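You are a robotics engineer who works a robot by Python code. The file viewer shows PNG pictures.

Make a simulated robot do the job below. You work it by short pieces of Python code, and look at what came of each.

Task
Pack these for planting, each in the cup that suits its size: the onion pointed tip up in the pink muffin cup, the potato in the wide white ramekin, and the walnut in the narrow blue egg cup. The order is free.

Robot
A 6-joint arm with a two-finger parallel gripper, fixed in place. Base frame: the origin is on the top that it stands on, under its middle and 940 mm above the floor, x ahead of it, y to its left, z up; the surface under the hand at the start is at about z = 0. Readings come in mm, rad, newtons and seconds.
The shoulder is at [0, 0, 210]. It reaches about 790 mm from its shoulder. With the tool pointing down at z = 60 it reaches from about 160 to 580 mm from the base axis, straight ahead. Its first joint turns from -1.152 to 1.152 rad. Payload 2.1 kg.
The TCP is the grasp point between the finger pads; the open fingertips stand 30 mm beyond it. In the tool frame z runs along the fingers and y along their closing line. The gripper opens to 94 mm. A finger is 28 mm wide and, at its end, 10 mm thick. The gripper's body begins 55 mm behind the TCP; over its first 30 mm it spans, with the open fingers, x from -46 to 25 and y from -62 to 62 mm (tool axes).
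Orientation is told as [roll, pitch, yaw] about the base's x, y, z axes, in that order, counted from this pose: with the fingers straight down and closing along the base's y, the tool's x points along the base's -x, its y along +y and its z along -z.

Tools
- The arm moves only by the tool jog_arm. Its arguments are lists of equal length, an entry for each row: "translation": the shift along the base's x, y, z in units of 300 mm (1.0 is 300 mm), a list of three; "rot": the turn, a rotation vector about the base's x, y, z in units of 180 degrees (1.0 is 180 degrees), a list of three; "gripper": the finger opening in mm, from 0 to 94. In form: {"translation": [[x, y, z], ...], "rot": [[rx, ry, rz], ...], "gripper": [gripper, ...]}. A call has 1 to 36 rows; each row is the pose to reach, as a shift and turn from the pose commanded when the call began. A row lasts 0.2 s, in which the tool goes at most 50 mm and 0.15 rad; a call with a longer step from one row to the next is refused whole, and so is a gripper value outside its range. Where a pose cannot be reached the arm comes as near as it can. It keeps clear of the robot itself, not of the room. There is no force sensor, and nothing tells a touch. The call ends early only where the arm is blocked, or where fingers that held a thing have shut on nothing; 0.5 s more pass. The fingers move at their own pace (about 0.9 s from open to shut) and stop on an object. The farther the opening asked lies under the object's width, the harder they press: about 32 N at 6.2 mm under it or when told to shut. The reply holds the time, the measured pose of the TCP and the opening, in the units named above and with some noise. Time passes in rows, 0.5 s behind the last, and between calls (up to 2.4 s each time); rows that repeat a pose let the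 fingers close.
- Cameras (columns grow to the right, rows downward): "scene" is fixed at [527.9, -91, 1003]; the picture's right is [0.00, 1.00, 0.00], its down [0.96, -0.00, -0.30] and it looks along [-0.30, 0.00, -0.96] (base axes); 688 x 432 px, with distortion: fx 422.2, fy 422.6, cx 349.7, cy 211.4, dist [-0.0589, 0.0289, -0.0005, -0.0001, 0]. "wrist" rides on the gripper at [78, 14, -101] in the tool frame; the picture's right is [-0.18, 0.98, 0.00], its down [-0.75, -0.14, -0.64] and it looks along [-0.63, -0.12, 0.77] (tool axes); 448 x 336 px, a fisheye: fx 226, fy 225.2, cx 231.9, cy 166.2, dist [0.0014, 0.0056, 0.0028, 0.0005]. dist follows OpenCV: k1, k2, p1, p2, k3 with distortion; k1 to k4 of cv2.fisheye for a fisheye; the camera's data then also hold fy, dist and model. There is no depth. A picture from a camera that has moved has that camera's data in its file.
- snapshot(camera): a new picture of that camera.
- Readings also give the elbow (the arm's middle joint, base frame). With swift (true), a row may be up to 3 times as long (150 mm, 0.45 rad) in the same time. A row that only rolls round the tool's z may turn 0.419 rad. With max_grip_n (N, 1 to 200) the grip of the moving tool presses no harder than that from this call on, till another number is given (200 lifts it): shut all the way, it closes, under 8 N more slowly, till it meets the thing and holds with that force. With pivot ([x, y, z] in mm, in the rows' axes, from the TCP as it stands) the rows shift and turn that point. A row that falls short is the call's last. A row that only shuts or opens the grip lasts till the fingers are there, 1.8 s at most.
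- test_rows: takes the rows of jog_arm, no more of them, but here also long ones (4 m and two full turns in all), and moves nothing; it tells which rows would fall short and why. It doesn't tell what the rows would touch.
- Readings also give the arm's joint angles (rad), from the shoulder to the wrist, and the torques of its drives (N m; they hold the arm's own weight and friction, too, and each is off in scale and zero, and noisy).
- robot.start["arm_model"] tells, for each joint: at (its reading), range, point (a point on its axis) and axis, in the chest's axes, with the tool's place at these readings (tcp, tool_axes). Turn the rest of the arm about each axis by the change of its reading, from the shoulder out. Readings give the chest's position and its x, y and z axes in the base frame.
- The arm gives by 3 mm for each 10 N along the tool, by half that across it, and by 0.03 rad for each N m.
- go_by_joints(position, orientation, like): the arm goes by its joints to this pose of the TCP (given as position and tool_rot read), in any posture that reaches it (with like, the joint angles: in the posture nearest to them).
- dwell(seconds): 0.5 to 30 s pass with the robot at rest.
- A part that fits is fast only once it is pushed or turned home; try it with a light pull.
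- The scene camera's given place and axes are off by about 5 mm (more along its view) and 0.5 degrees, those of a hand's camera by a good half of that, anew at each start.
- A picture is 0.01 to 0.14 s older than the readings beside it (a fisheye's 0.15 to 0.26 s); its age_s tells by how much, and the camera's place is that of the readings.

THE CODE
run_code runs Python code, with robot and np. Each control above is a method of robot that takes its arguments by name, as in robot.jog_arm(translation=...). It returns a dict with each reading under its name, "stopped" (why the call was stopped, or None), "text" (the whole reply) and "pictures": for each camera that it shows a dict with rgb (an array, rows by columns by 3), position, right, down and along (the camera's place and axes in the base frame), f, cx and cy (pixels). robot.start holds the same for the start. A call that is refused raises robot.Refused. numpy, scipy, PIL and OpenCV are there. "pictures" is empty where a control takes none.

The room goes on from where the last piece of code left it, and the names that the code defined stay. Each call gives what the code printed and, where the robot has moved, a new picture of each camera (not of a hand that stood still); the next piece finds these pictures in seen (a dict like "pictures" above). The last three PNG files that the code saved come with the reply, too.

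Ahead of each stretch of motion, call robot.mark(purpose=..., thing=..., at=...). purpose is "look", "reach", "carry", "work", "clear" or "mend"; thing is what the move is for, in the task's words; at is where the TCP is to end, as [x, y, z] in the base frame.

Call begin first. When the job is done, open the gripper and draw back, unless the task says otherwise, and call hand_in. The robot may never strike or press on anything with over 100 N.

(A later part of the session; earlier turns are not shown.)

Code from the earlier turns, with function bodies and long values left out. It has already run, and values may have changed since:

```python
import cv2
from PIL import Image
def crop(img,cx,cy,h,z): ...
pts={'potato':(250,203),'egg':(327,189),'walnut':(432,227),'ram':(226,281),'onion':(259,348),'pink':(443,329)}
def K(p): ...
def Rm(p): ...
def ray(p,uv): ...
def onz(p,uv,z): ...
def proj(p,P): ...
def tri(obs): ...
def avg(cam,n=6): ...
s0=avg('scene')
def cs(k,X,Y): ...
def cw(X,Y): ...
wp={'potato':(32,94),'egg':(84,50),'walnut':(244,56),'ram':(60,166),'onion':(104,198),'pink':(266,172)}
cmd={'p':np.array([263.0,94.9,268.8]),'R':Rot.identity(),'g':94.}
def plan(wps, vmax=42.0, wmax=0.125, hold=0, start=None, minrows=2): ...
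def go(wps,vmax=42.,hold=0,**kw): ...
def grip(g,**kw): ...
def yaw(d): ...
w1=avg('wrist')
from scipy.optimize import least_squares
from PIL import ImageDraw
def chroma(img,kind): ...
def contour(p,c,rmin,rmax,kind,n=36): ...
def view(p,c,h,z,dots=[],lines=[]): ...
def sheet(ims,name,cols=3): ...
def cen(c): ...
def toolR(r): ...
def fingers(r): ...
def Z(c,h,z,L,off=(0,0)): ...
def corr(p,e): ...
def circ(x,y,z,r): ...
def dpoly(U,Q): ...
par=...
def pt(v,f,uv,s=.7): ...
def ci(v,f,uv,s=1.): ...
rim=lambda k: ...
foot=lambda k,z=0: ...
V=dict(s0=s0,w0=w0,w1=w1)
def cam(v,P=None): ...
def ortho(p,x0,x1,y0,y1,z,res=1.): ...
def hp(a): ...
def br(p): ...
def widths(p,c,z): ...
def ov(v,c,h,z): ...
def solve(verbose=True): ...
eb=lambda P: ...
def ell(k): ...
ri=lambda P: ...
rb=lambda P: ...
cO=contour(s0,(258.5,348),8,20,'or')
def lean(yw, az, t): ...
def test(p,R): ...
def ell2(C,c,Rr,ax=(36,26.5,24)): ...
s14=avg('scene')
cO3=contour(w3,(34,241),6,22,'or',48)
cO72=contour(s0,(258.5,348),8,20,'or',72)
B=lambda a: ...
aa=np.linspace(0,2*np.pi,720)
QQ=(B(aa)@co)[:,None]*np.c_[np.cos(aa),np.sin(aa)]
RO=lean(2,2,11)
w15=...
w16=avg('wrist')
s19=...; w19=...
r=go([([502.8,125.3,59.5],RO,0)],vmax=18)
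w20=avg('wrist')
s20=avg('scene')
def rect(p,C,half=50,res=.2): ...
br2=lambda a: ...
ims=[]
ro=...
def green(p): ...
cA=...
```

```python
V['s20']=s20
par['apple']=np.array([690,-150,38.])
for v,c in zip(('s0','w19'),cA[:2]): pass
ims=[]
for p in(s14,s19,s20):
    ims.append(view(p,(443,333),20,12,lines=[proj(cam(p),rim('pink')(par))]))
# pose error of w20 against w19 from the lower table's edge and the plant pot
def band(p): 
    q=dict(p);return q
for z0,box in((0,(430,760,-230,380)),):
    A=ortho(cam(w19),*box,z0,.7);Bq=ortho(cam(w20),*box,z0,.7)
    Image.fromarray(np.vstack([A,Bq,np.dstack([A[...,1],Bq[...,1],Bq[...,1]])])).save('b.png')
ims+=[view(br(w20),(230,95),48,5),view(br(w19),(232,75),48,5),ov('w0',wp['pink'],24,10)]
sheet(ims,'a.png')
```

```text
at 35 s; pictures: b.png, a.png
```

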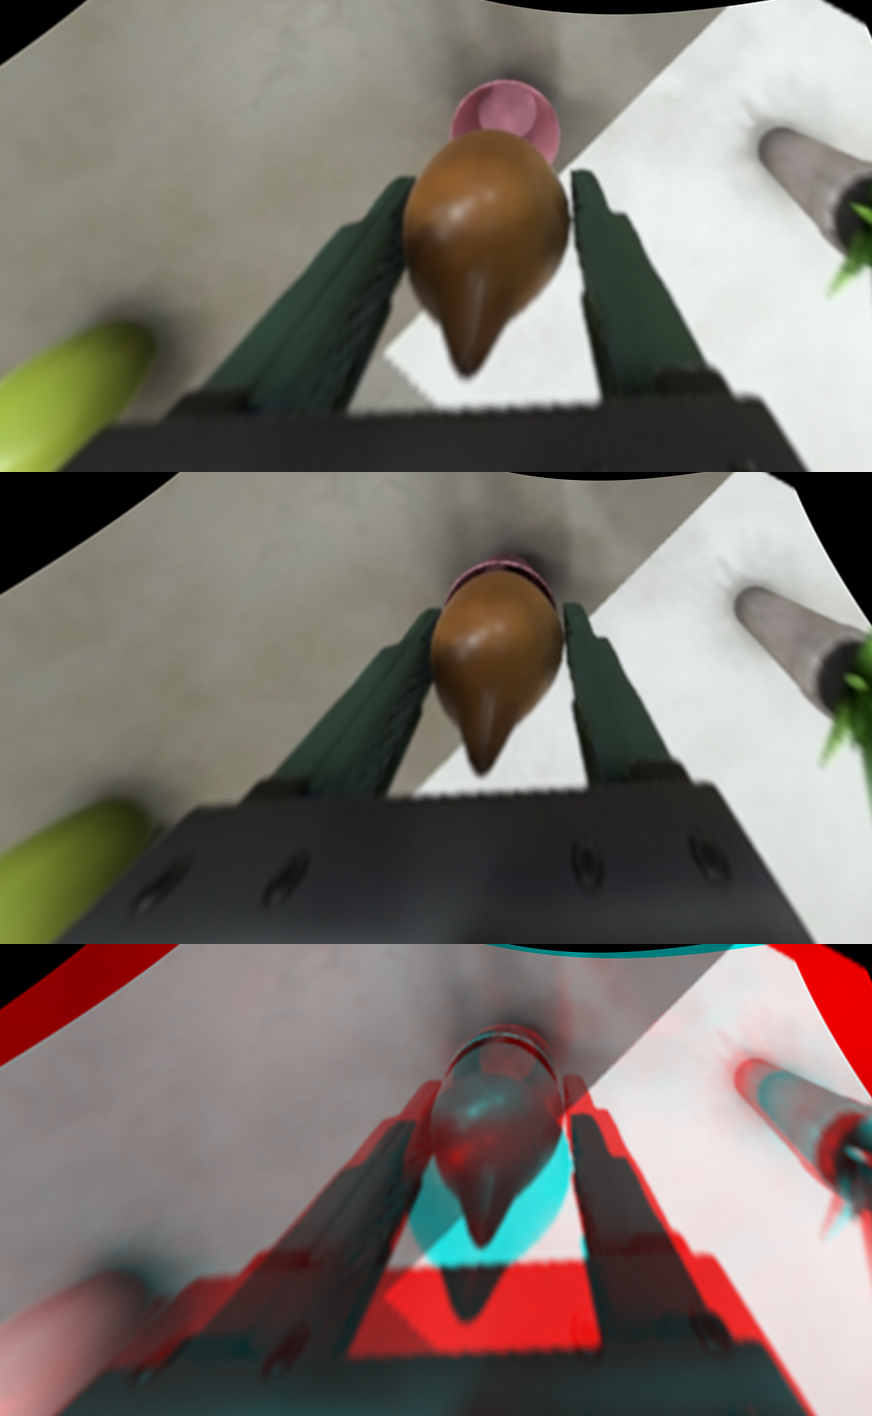

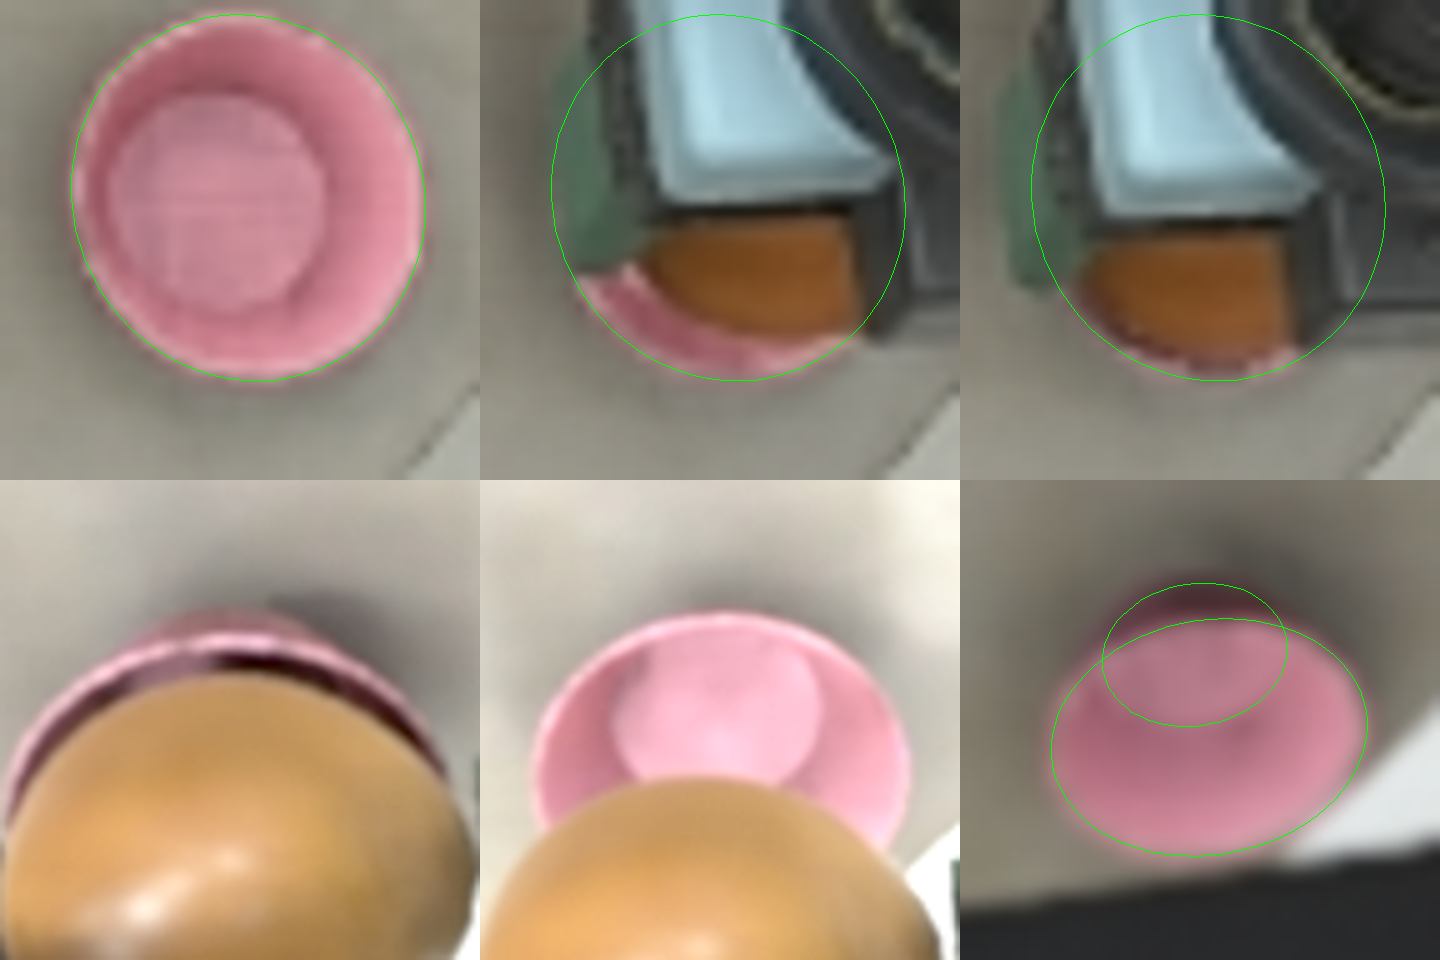

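```python
robot.mark(purpose='clear',thing='onion',at=[502.8,125.3,64.5])
r=robot.jog_arm(translation=[[0,0,5/300]]*2,rot=[[0,0,0]]*2,gripper=[0,86]);cmd['p']=cmd['p']+[0,0,5];cmd['g']=86
print(r['stopped'],r['text'])
w21=avg('wrist');V['w21']=w21;s21=avg('scene');r21=r
ov('w21',(230,130),80,7).save('b.png')
view(s21,pts['pink'],30,12).save('a.png')
```

```text
None t: 35.6
position: [503.4, 123.7, 63.4]
tool_rot: [0.003, -0.194, 0.034]
gripper_width: 86.3
joint angles: [-0.258, 0.756, 0.0, 2.143, -0.04, 1.382, 0.227]
joint torques: [-0.34, -12.28, -0.1, -5.63, 0.11, -0.15, -0.04]
elbow: [166.7, 43.5, 392.1]
joints allow a turn about the tool's z of: [2.793, -3.142]
chest position: [0.1, 0.3, 209.5]
chest axes: [[1.0, 0.0, 0.0], [0.0, 1.0, 0.0], [0.0, 0.0, 1.0]]
at 36 s; pictures: scene, wrist, b.png, a.png
```

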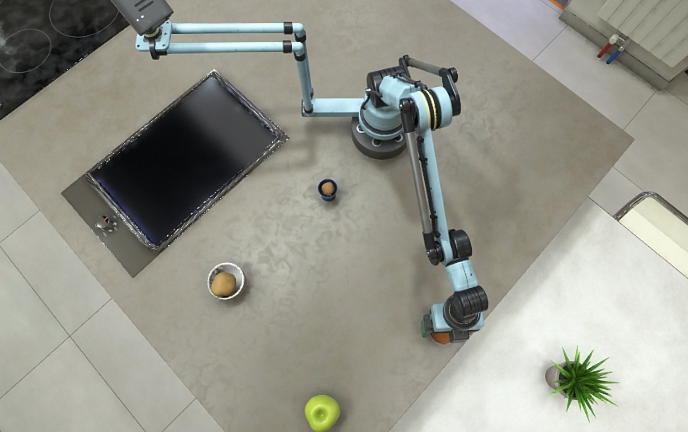

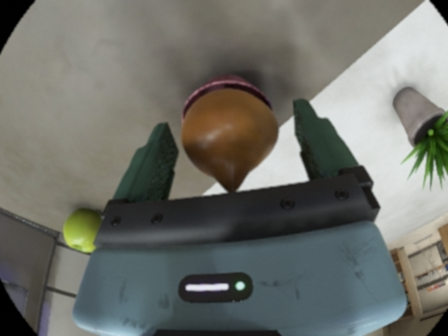

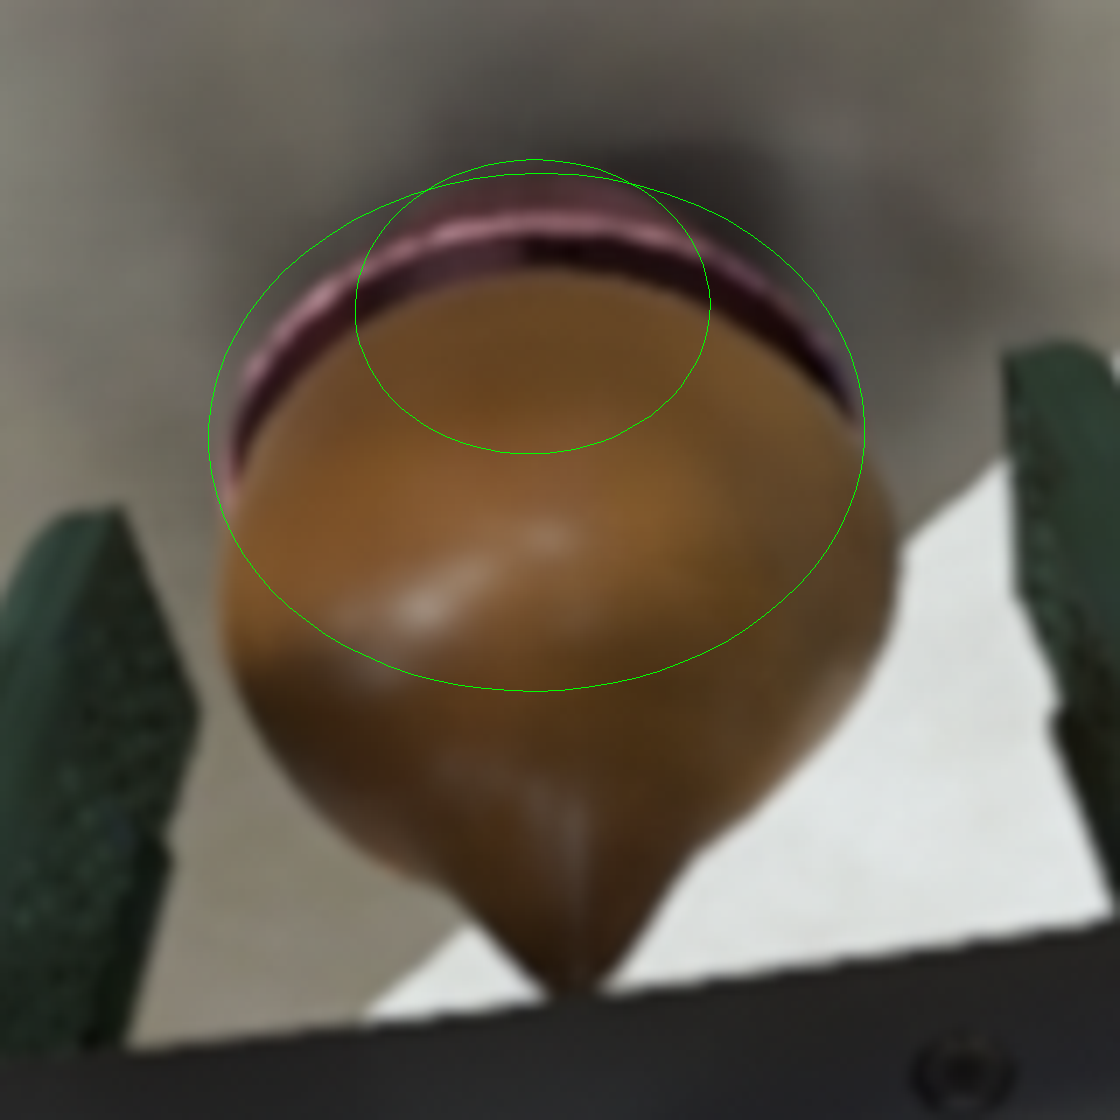

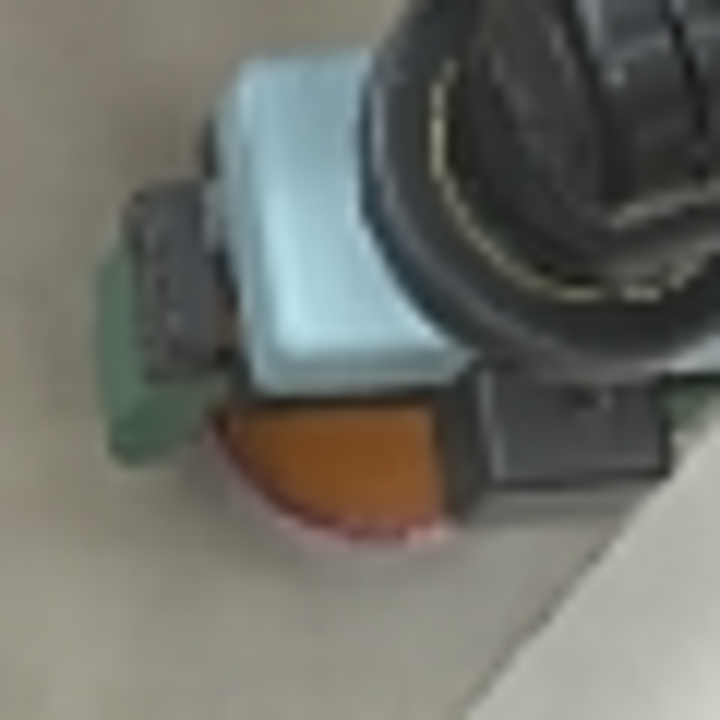

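```python
ci('w20',rim('pink'),ro,.7)
ci('w21',rim('pink'),Z((230,130),80,7,[(220,490),(228,400),(280,315),(365,248),(455,216),(545,207),(650,219),(740,260),(812,330),(857,415)]),.7)
solve(False)
print(tri([(cam(w20),Z((230,130),80,7,[(568,952)])[0]),(cam(w19),Z((230,120),90,6,[(543,922)])[0])]))
sheet([ov('w21',(230,115),60,4),ov('w19',(232,85),48,5),ov('w0',wp['pink'],24,10),ov('s0',pts['pink'],24,10),ov('s20',pts['pink'],24,10)],'a.png')
```

```text
code11:18: RuntimeWarning: invalid value encountered in sqrt
  par.update(un(R.x));sd=un(np.sqrt(np.diag(np.linalg.pinv(R.jac.T@R.jac))))
es [ 0.7  0.4 -3.7 -2.   5.1  5. ] +- [3.5 3.4 2.5 3.4 3.4 2.8]
ew [ 0.5  4.3 -4.8 -0.1 -1.5  0.4] +- [0.6 0.6 1.1 3.4 3.1 2.6]
wal [264.8 113.8  12.3] +- [1.2 1.  1.9]
pot [ 201.8 -331.    18.3] +- [1.3 1.9 2.1]
egg [ 173.2 -139.7   44.6   24.3   19.4] +- [0.8 0.8 1.1 0.2 0.4]
ram [ 395.6 -371.2   40.8   42.3   35.6] +- [1.1 1.1 1.4 0.4 4.9]
pink [507.2 123.5  28.7  33.   20.5] +- [1.3 0.8 1.7 0.4 0.6]
tip [ 545.6 -292.4   58.7] +- [1.8 1.1 1.8]
e_w0 [ 0.   0.3 -0.3 -2.7  1.  -1.2] +- [0.9 0.9 0.9 3.1 2.7 2.9]
e_w1 [-0.3  1.6 -0.1 -0.2 -0.8 -1.8] +- [0.8 1.  0.9 3.6 3.  3.3]
wal2 [219.3  87.5  11.1] +- [1.2 1.  2. ]
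e_w2 [-0.6 -0.  -0.1  0.9 -2.   0.2] +- [0.9 0.9 1.  4.1 4.1 4. ]
e_w3 [0.4 0.  0.  0.6 0.1 9.7] +- [0.9 0.8 0.9 4.  3.5 4.2]
eggb [19.6  9.9] +- [1.8 0.3]
e_w6 [ 0.4 -0.2 -0.  -1.1  0.6 -0.3] +- [0.8 0.8 0.8 3.5 3.2 3.5]
pe [ 201.7 -330.4   18.6   37.3   27.    25.8   20.4] +- [1.  0.9 1.4 0.5 0.4 1.  1.9]
e_w7 [-0.1  0.5 -0.4 -3.2 -2.3 -1.9] +- [0.8 0.8 0.9 4.3 3.8 4.1]
rami [38.   5.  35.3] +- [0.4 2.  2. ]
e_w9 [ 0.1 -0.3  0.2  1.1  0.7  0.1] +- [0.8 0.8 0.9 4.1 4.2 4.9]
e_w10 [-0.2  0.5 -0.2 -1.8 -0.5 -0.2] +- [0.8 0.8 0.9 4.5 4.5 5. ]
e_w12 [ 0.3 -0.1 -0.1  0.6  1.6  0.6] +- [0.9 0.8 0.9 4.3 4.4 5. ]
e_w15 [ 0.  -0.1 -0.   0.3  0.1  0. ] +- [0.9 0.9 1.  4.5 4.5 5. ]
e_w16 [ 0.3  0.9 -0.1 -2.5  0.9 -0.1] +- [0.9 1.  1.  5.  4.8 5. ]
e_w19 [-0.6  0.2  0.7 -1.7 -2.9 -1.1] +- [0.8 0.8 0.9 4.1 4.3 4.9]
apple [ 690.5 -180.6   43. ] +- [nan  0. nan]
e_w20 [ 0.3 -0.5 -0.8  2.9  1.2  0.3] +- [0.8 0.8 1.  4.6 4.3 4.9]
e_w21 [-0.2 -0.6 -0.7  2.9 -1.  -0.3] +- [0.8 0.8 0.9 4.6 4.3 4.9]
(array([ 2210.5,  -107.9, -1062.3]), [3.1, 3.1])
at 36 s; pictures: a.png
```

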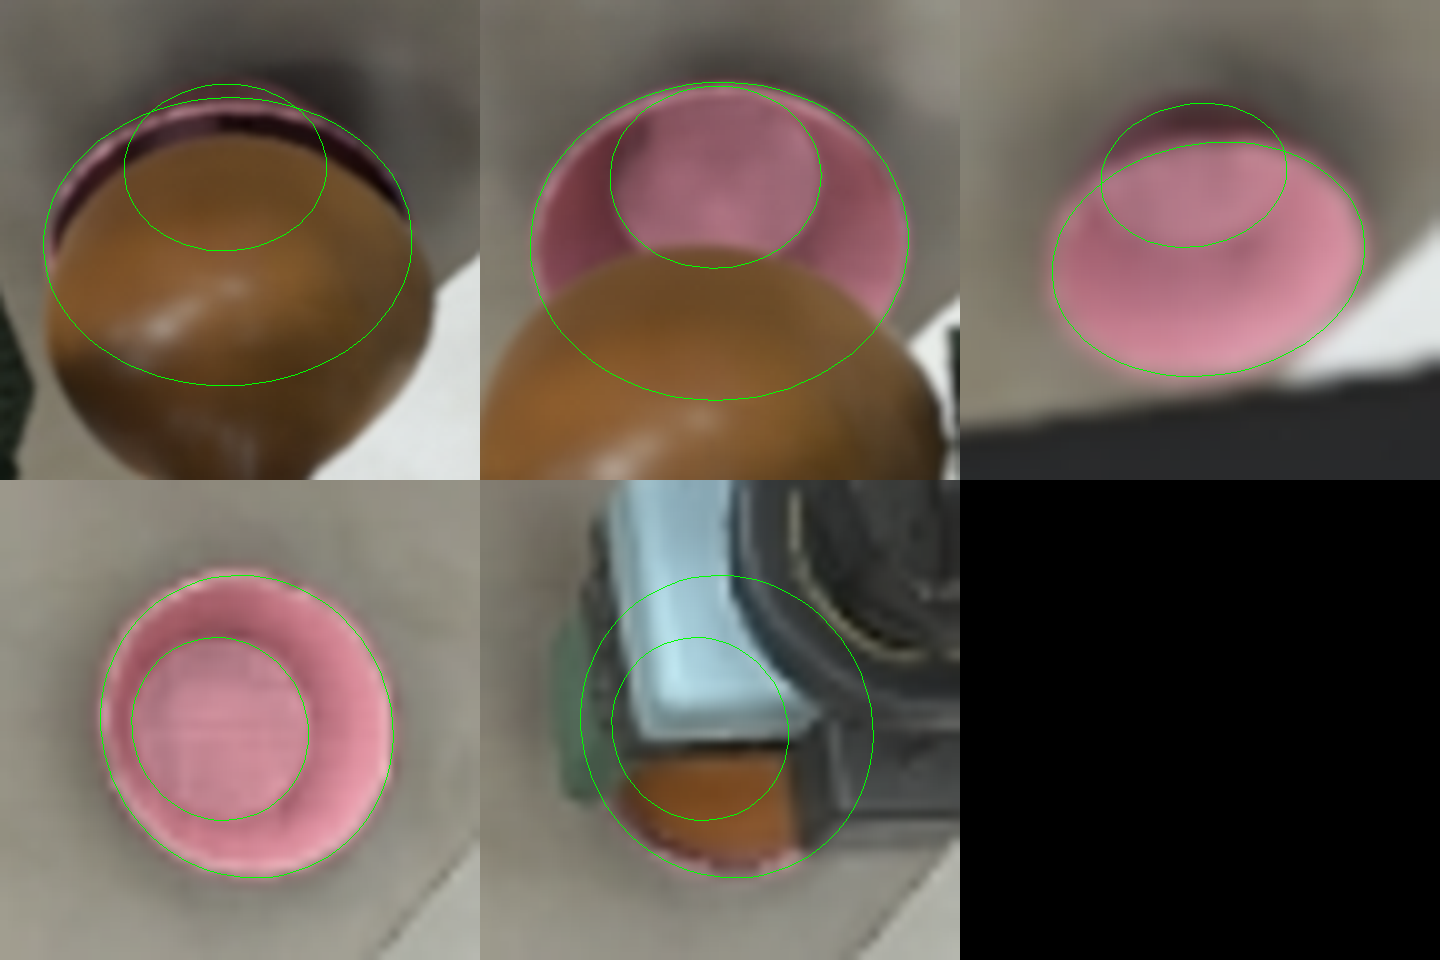

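```python
par.pop('apple',None)
robot.mark(purpose='clear',thing='onion',at=[455,-30,130])
r=go([([488,124,112],RO,86),([465,65,135],RO,86),([455,-30,130],RO,86)],vmax=38)
w22=avg('wrist',8);V['w22']=w22;s22=avg('scene',8);V['s22']=s22
u=proj(cam(w22),[507,123.5,40])[0];print(u)
im,to=rect(cam(w22),[507,123.5,40],60,.125);im.save('b.png')
sheet([view(s22,pts[k],24,10) for k in('pink','ram','egg')],'a.png')
```

```text
8 rows; stopped: None
t: 37.6
position: [453.2, -29.0, 128.9]
tool_rot: [0.006, -0.192, 0.034]
gripper_width: 86.3
joint angles: [0.075, 0.394, 0.0, 2.065, 0.026, 1.381, -0.113]
joint torques: [-1.01, -9.15, -0.08, -5.79, -0.01, -0.19, 0.06]
elbow: [96.4, -6.6, 439.0]
joints allow a turn about the tool's z of: [2.967, -2.793]
chest position: [0.1, 0.3, 209.5]
chest axes: [[1.0, 0.0, 0.0], [0.0, 1.0, 0.0], [0.0, 0.0, 1.0]]
[369.38381963 109.45119809]
at 38 s; pictures: scene, wrist, b.png, a.png
```

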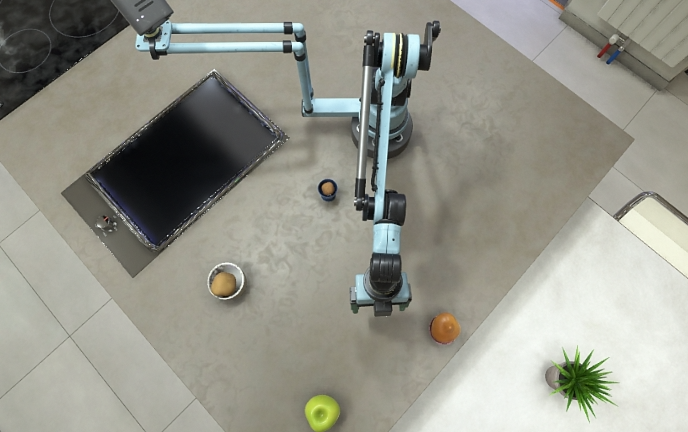

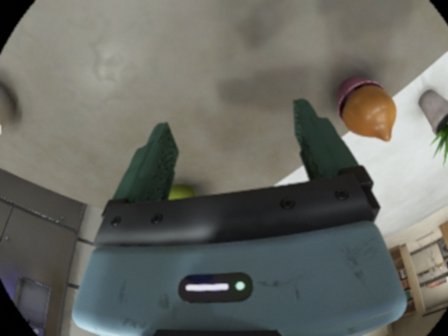

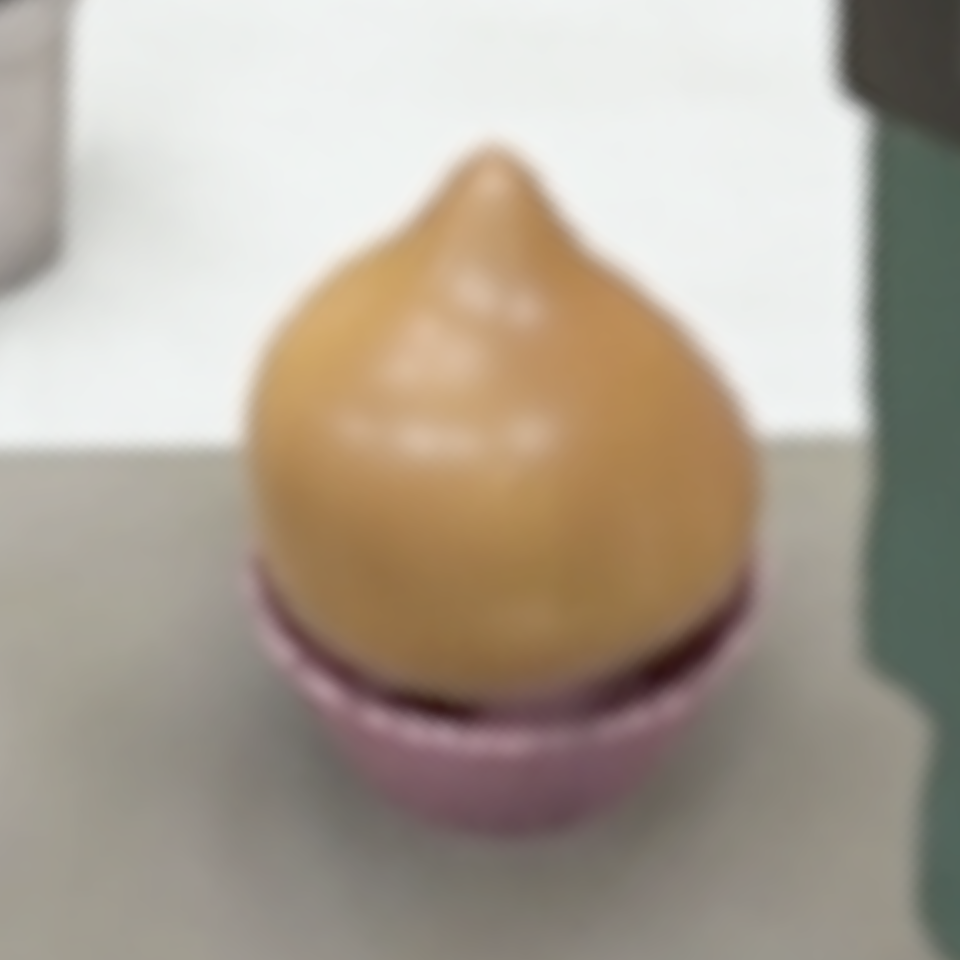

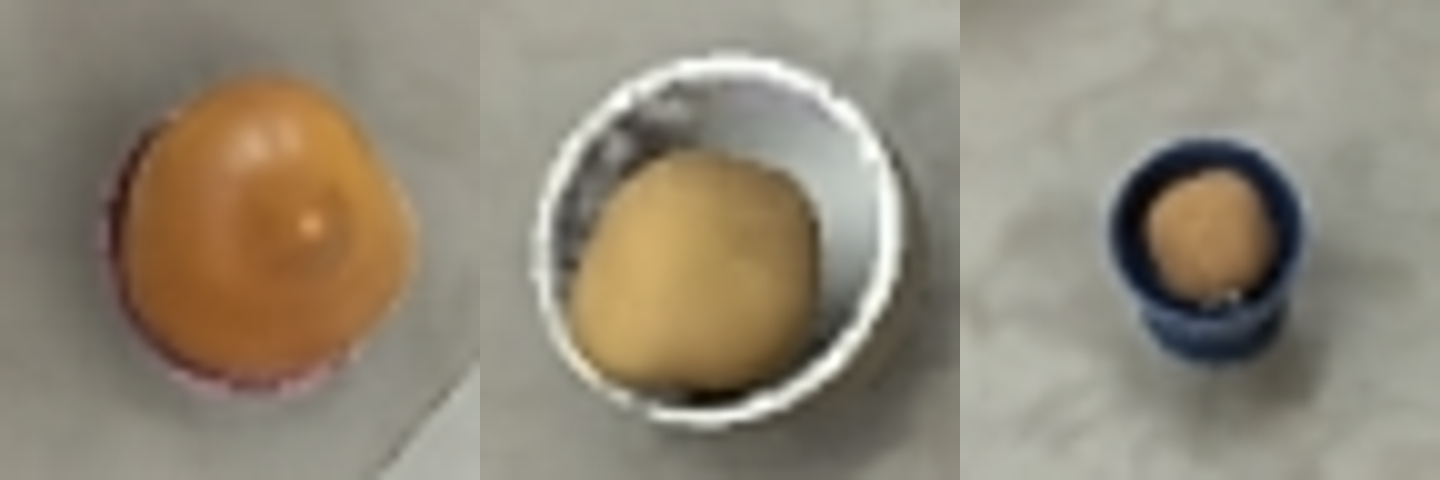

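```python
C=cam(w22);C0=np.array([507,123.5,40.]);d=C0-C['position'];d/=np.linalg.norm(d);u=np.cross(d,[0,0,1.]);u/=np.linalg.norm(u);v=np.cross(u,d)
unrect=lambda L:proj(C,[C0+(X*.125-60)*u+(60-Y*.125)*v for X,Y in L])
ci('w22',rim('pink'),unrect([(241,565),(262,640),(330,710),(420,745),(505,753),(600,742),(690,700),(750,635),(769,570)]),.7)
par['tip2']=np.array([507,123,85.])
pt('w22',lambda P:P['tip2'],unrect([(494,150)]),.7);pt('s22',lambda P:P['tip2'],Z(pts['pink'],24,10,[(313,226)]),.7)
import io,contextlib
with contextlib.redirect_stdout(io.StringIO()): solve(False)
for k in('pink','tip','tip2'): print(k,par[k].round(1))
cO2=contour(s22,(445,328),8,20,'or');print('body',onz(cam('s22'),cen(cO2),49).round(1),'before',onz(cam('s0'),cen(cO),22).round(1))
df=np.abs(s22['rgb'].astype(int)-s0['rgb']).clip(0,85)*3
Image.fromarray(df.astype(np.uint8)).resize((1376,864)).save('a.png')
```

```text
pink [508.  123.2  27.6  33.4  20.4]
tip [ 545.6 -292.5   58.8]
tip2 [506.  123.2  90.6]
body [[506.  120.9  49. ]] before [[ 545.5 -291.6   22. ]]
at 38 s; pictures: a.png
```

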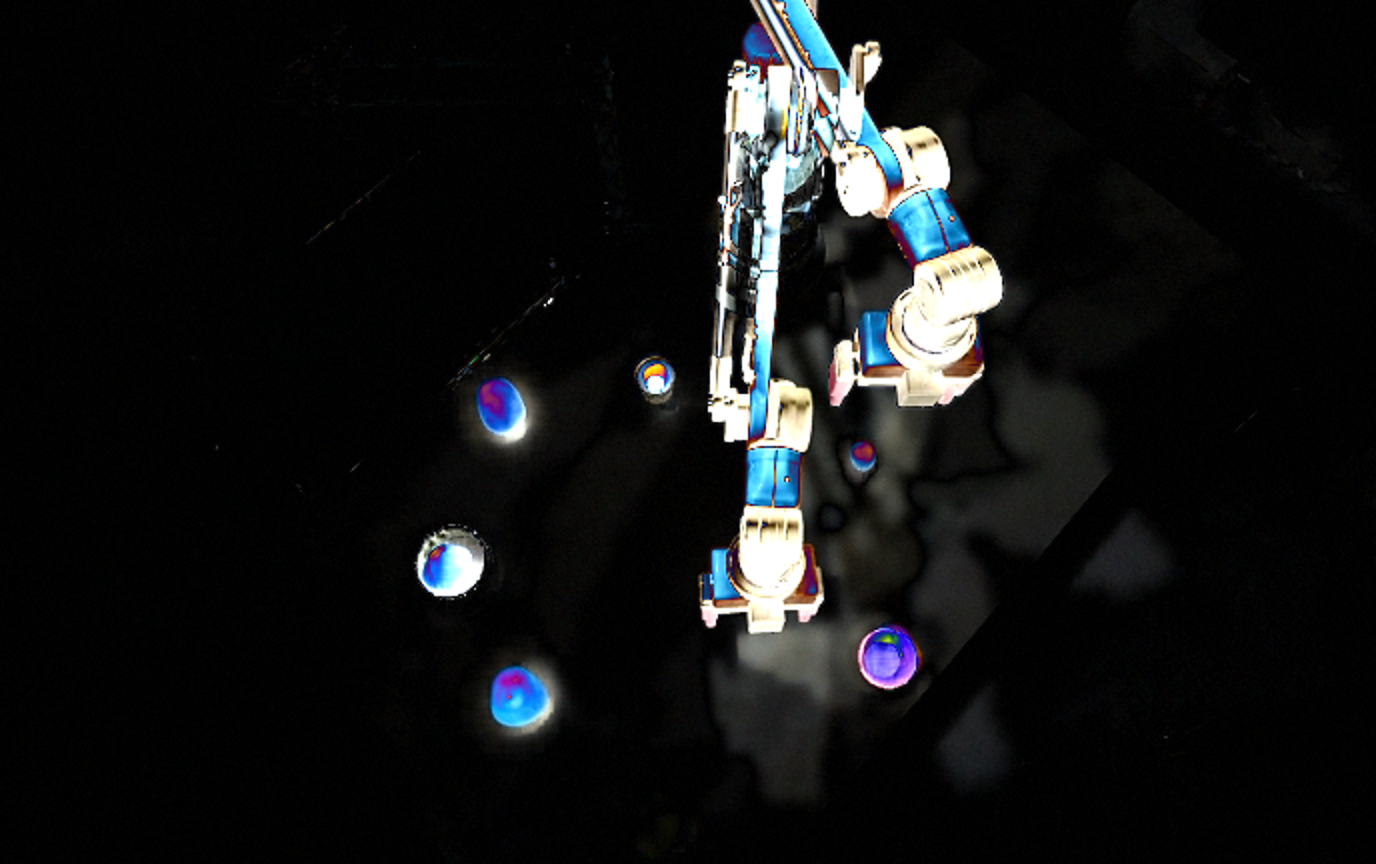

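```python
def inside(p,poly,P):
    M=np.zeros((p['rgb'].shape[0]*8,p['rgb'].shape[1]*8),np.uint8);cv2.fillPoly(M,[np.round(np.array(poly)*8).astype(np.int32)],1)
    U=np.round(proj(p,P)*8).astype(int);U[:,0]=U[:,0].clip(0,M.shape[1]-1);U[:,1]=U[:,1].clip(0,M.shape[0]-1);return M[U[:,1],U[:,0]]>0
hull=lambda c:cv2.convexHull(c.astype(np.float32)).reshape(-1,2)
c15=contour(w15,(229,95),20,42,'or',60);c16=contour(w16,(228,130),30,60,'or',60)
g=np.arange(-38,38.1,.5);X,Y,Zz=np.meshgrid(g,g,[0,2,4,6,9,12,16,22],indexing='ij');P=np.c_[X.ravel(),Y.ravel(),Zz.ravel()]
O0=np.array([545.5,-291.6,0]);m=np.ones(len(P),bool)
for vv,c in(('s0',cO72),('w3',cO3),('w15',c15),('w16',c16)): m&=inside(cam(vv),hull(c),P+O0)
az=np.degrees(np.arctan2(P[:,1],P[:,0]))%360;rr=np.hypot(P[:,0],P[:,1])
print('az ',list(range(0,360,30)))
for z in[0,2,4,6,9,12,16,22]:
    print(z,[round(float(rr[m&(P[:,2]==z)&(np.abs((az-a+180)%360-180)<4)].max(initial=0)),1) for a in range(0,360,30)])
ims=[]
for vv,Cc in(('w21',[507,123,35]),('w22',[507,123,35]),('s22',[507,123,35]),('w9',[173,-140,35]),('w19',[507,123,20]),('w0',[507,123,20])):
    im,to=rect(cam(vv),Cc,48);ims.append(im)
sheet(ims,'a.png')
```

```text
az  [0, 30, 60, 90, 120, 150, 180, 210, 240, 270, 300, 330]
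0 [31.1, 29.5, 24.3, 23.0, 22.6, 22.2, 23.5, 22.8, 26.8, 33.1, 36.7, 34.9]
2 [31.1, 29.5, 25.9, 27.0, 27.3, 25.6, 25.5, 24.7, 27.5, 33.1, 36.2, 34.7]
4 [31.1, 29.6, 27.3, 29.6, 28.0, 26.5, 26.5, 26.2, 28.4, 33.1, 35.8, 34.7]
6 [31.1, 29.8, 28.5, 30.6, 28.4, 27.1, 27.5, 27.3, 29.1, 32.6, 35.4, 34.3]
9 [30.6, 30.0, 29.6, 31.6, 28.6, 27.5, 28.5, 28.4, 29.5, 32.1, 34.9, 34.0]
12 [31.1, 30.1, 30.3, 32.1, 29.1, 27.7, 30.1, 29.3, 30.0, 31.6, 34.2, 33.3]
16 [30.6, 30.4, 30.6, 31.1, 29.6, 28.0, 31.6, 30.0, 30.2, 30.6, 33.3, 32.9]
22 [30.6, 28.4, 29.1, 30.1, 30.6, 28.7, 32.6, 30.9, 30.6, 29.1, 30.8, 31.9]
at 38 s; pictures: a.png
```

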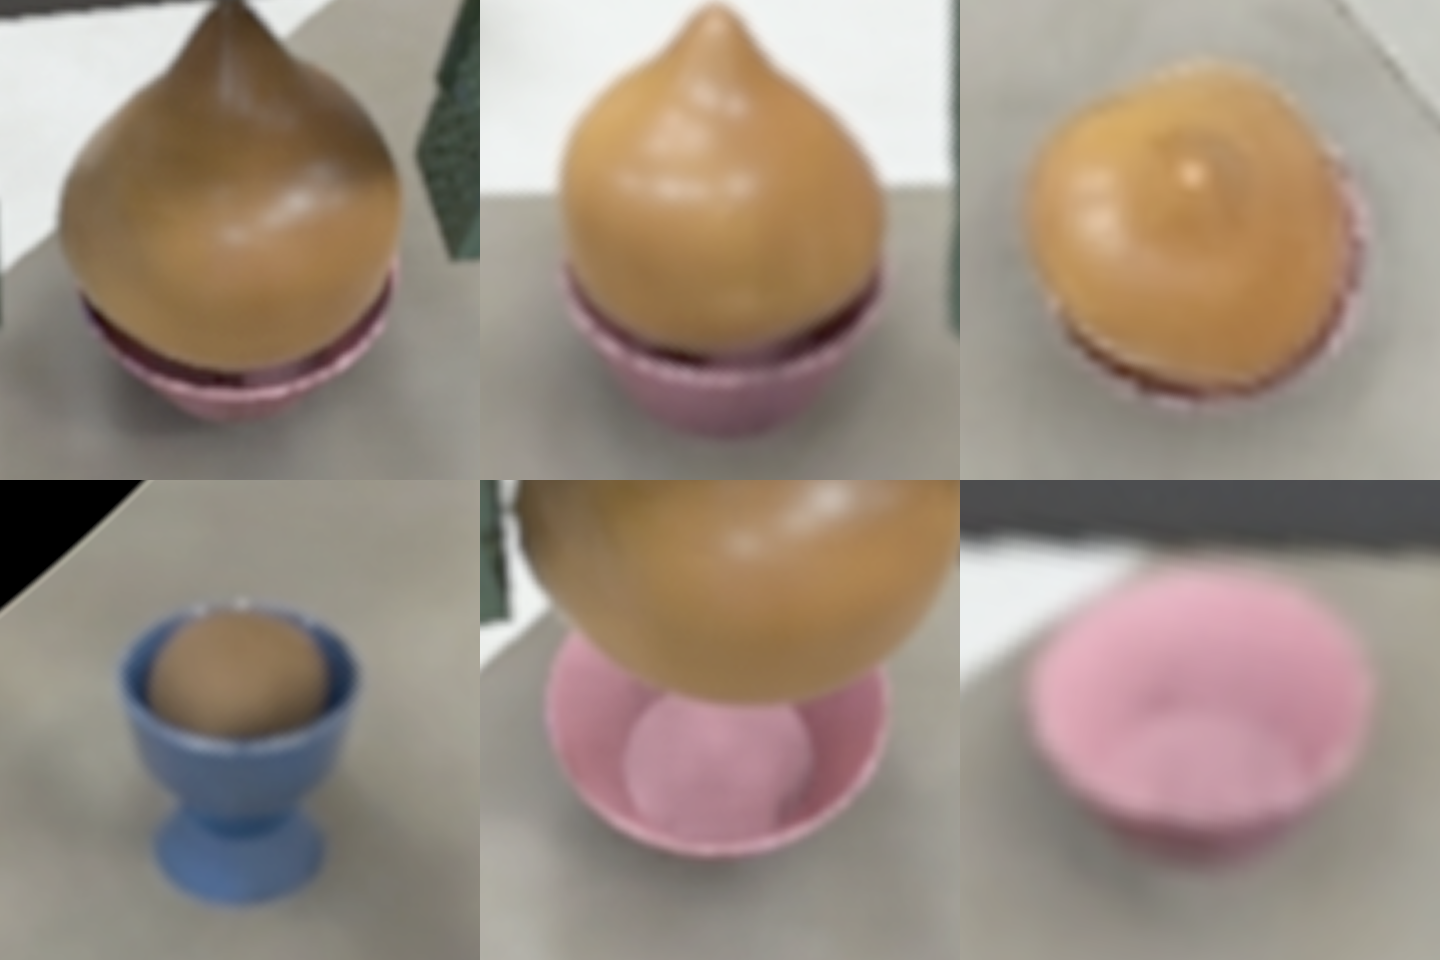

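Request:
hand_in()

```text
Handed in.
```

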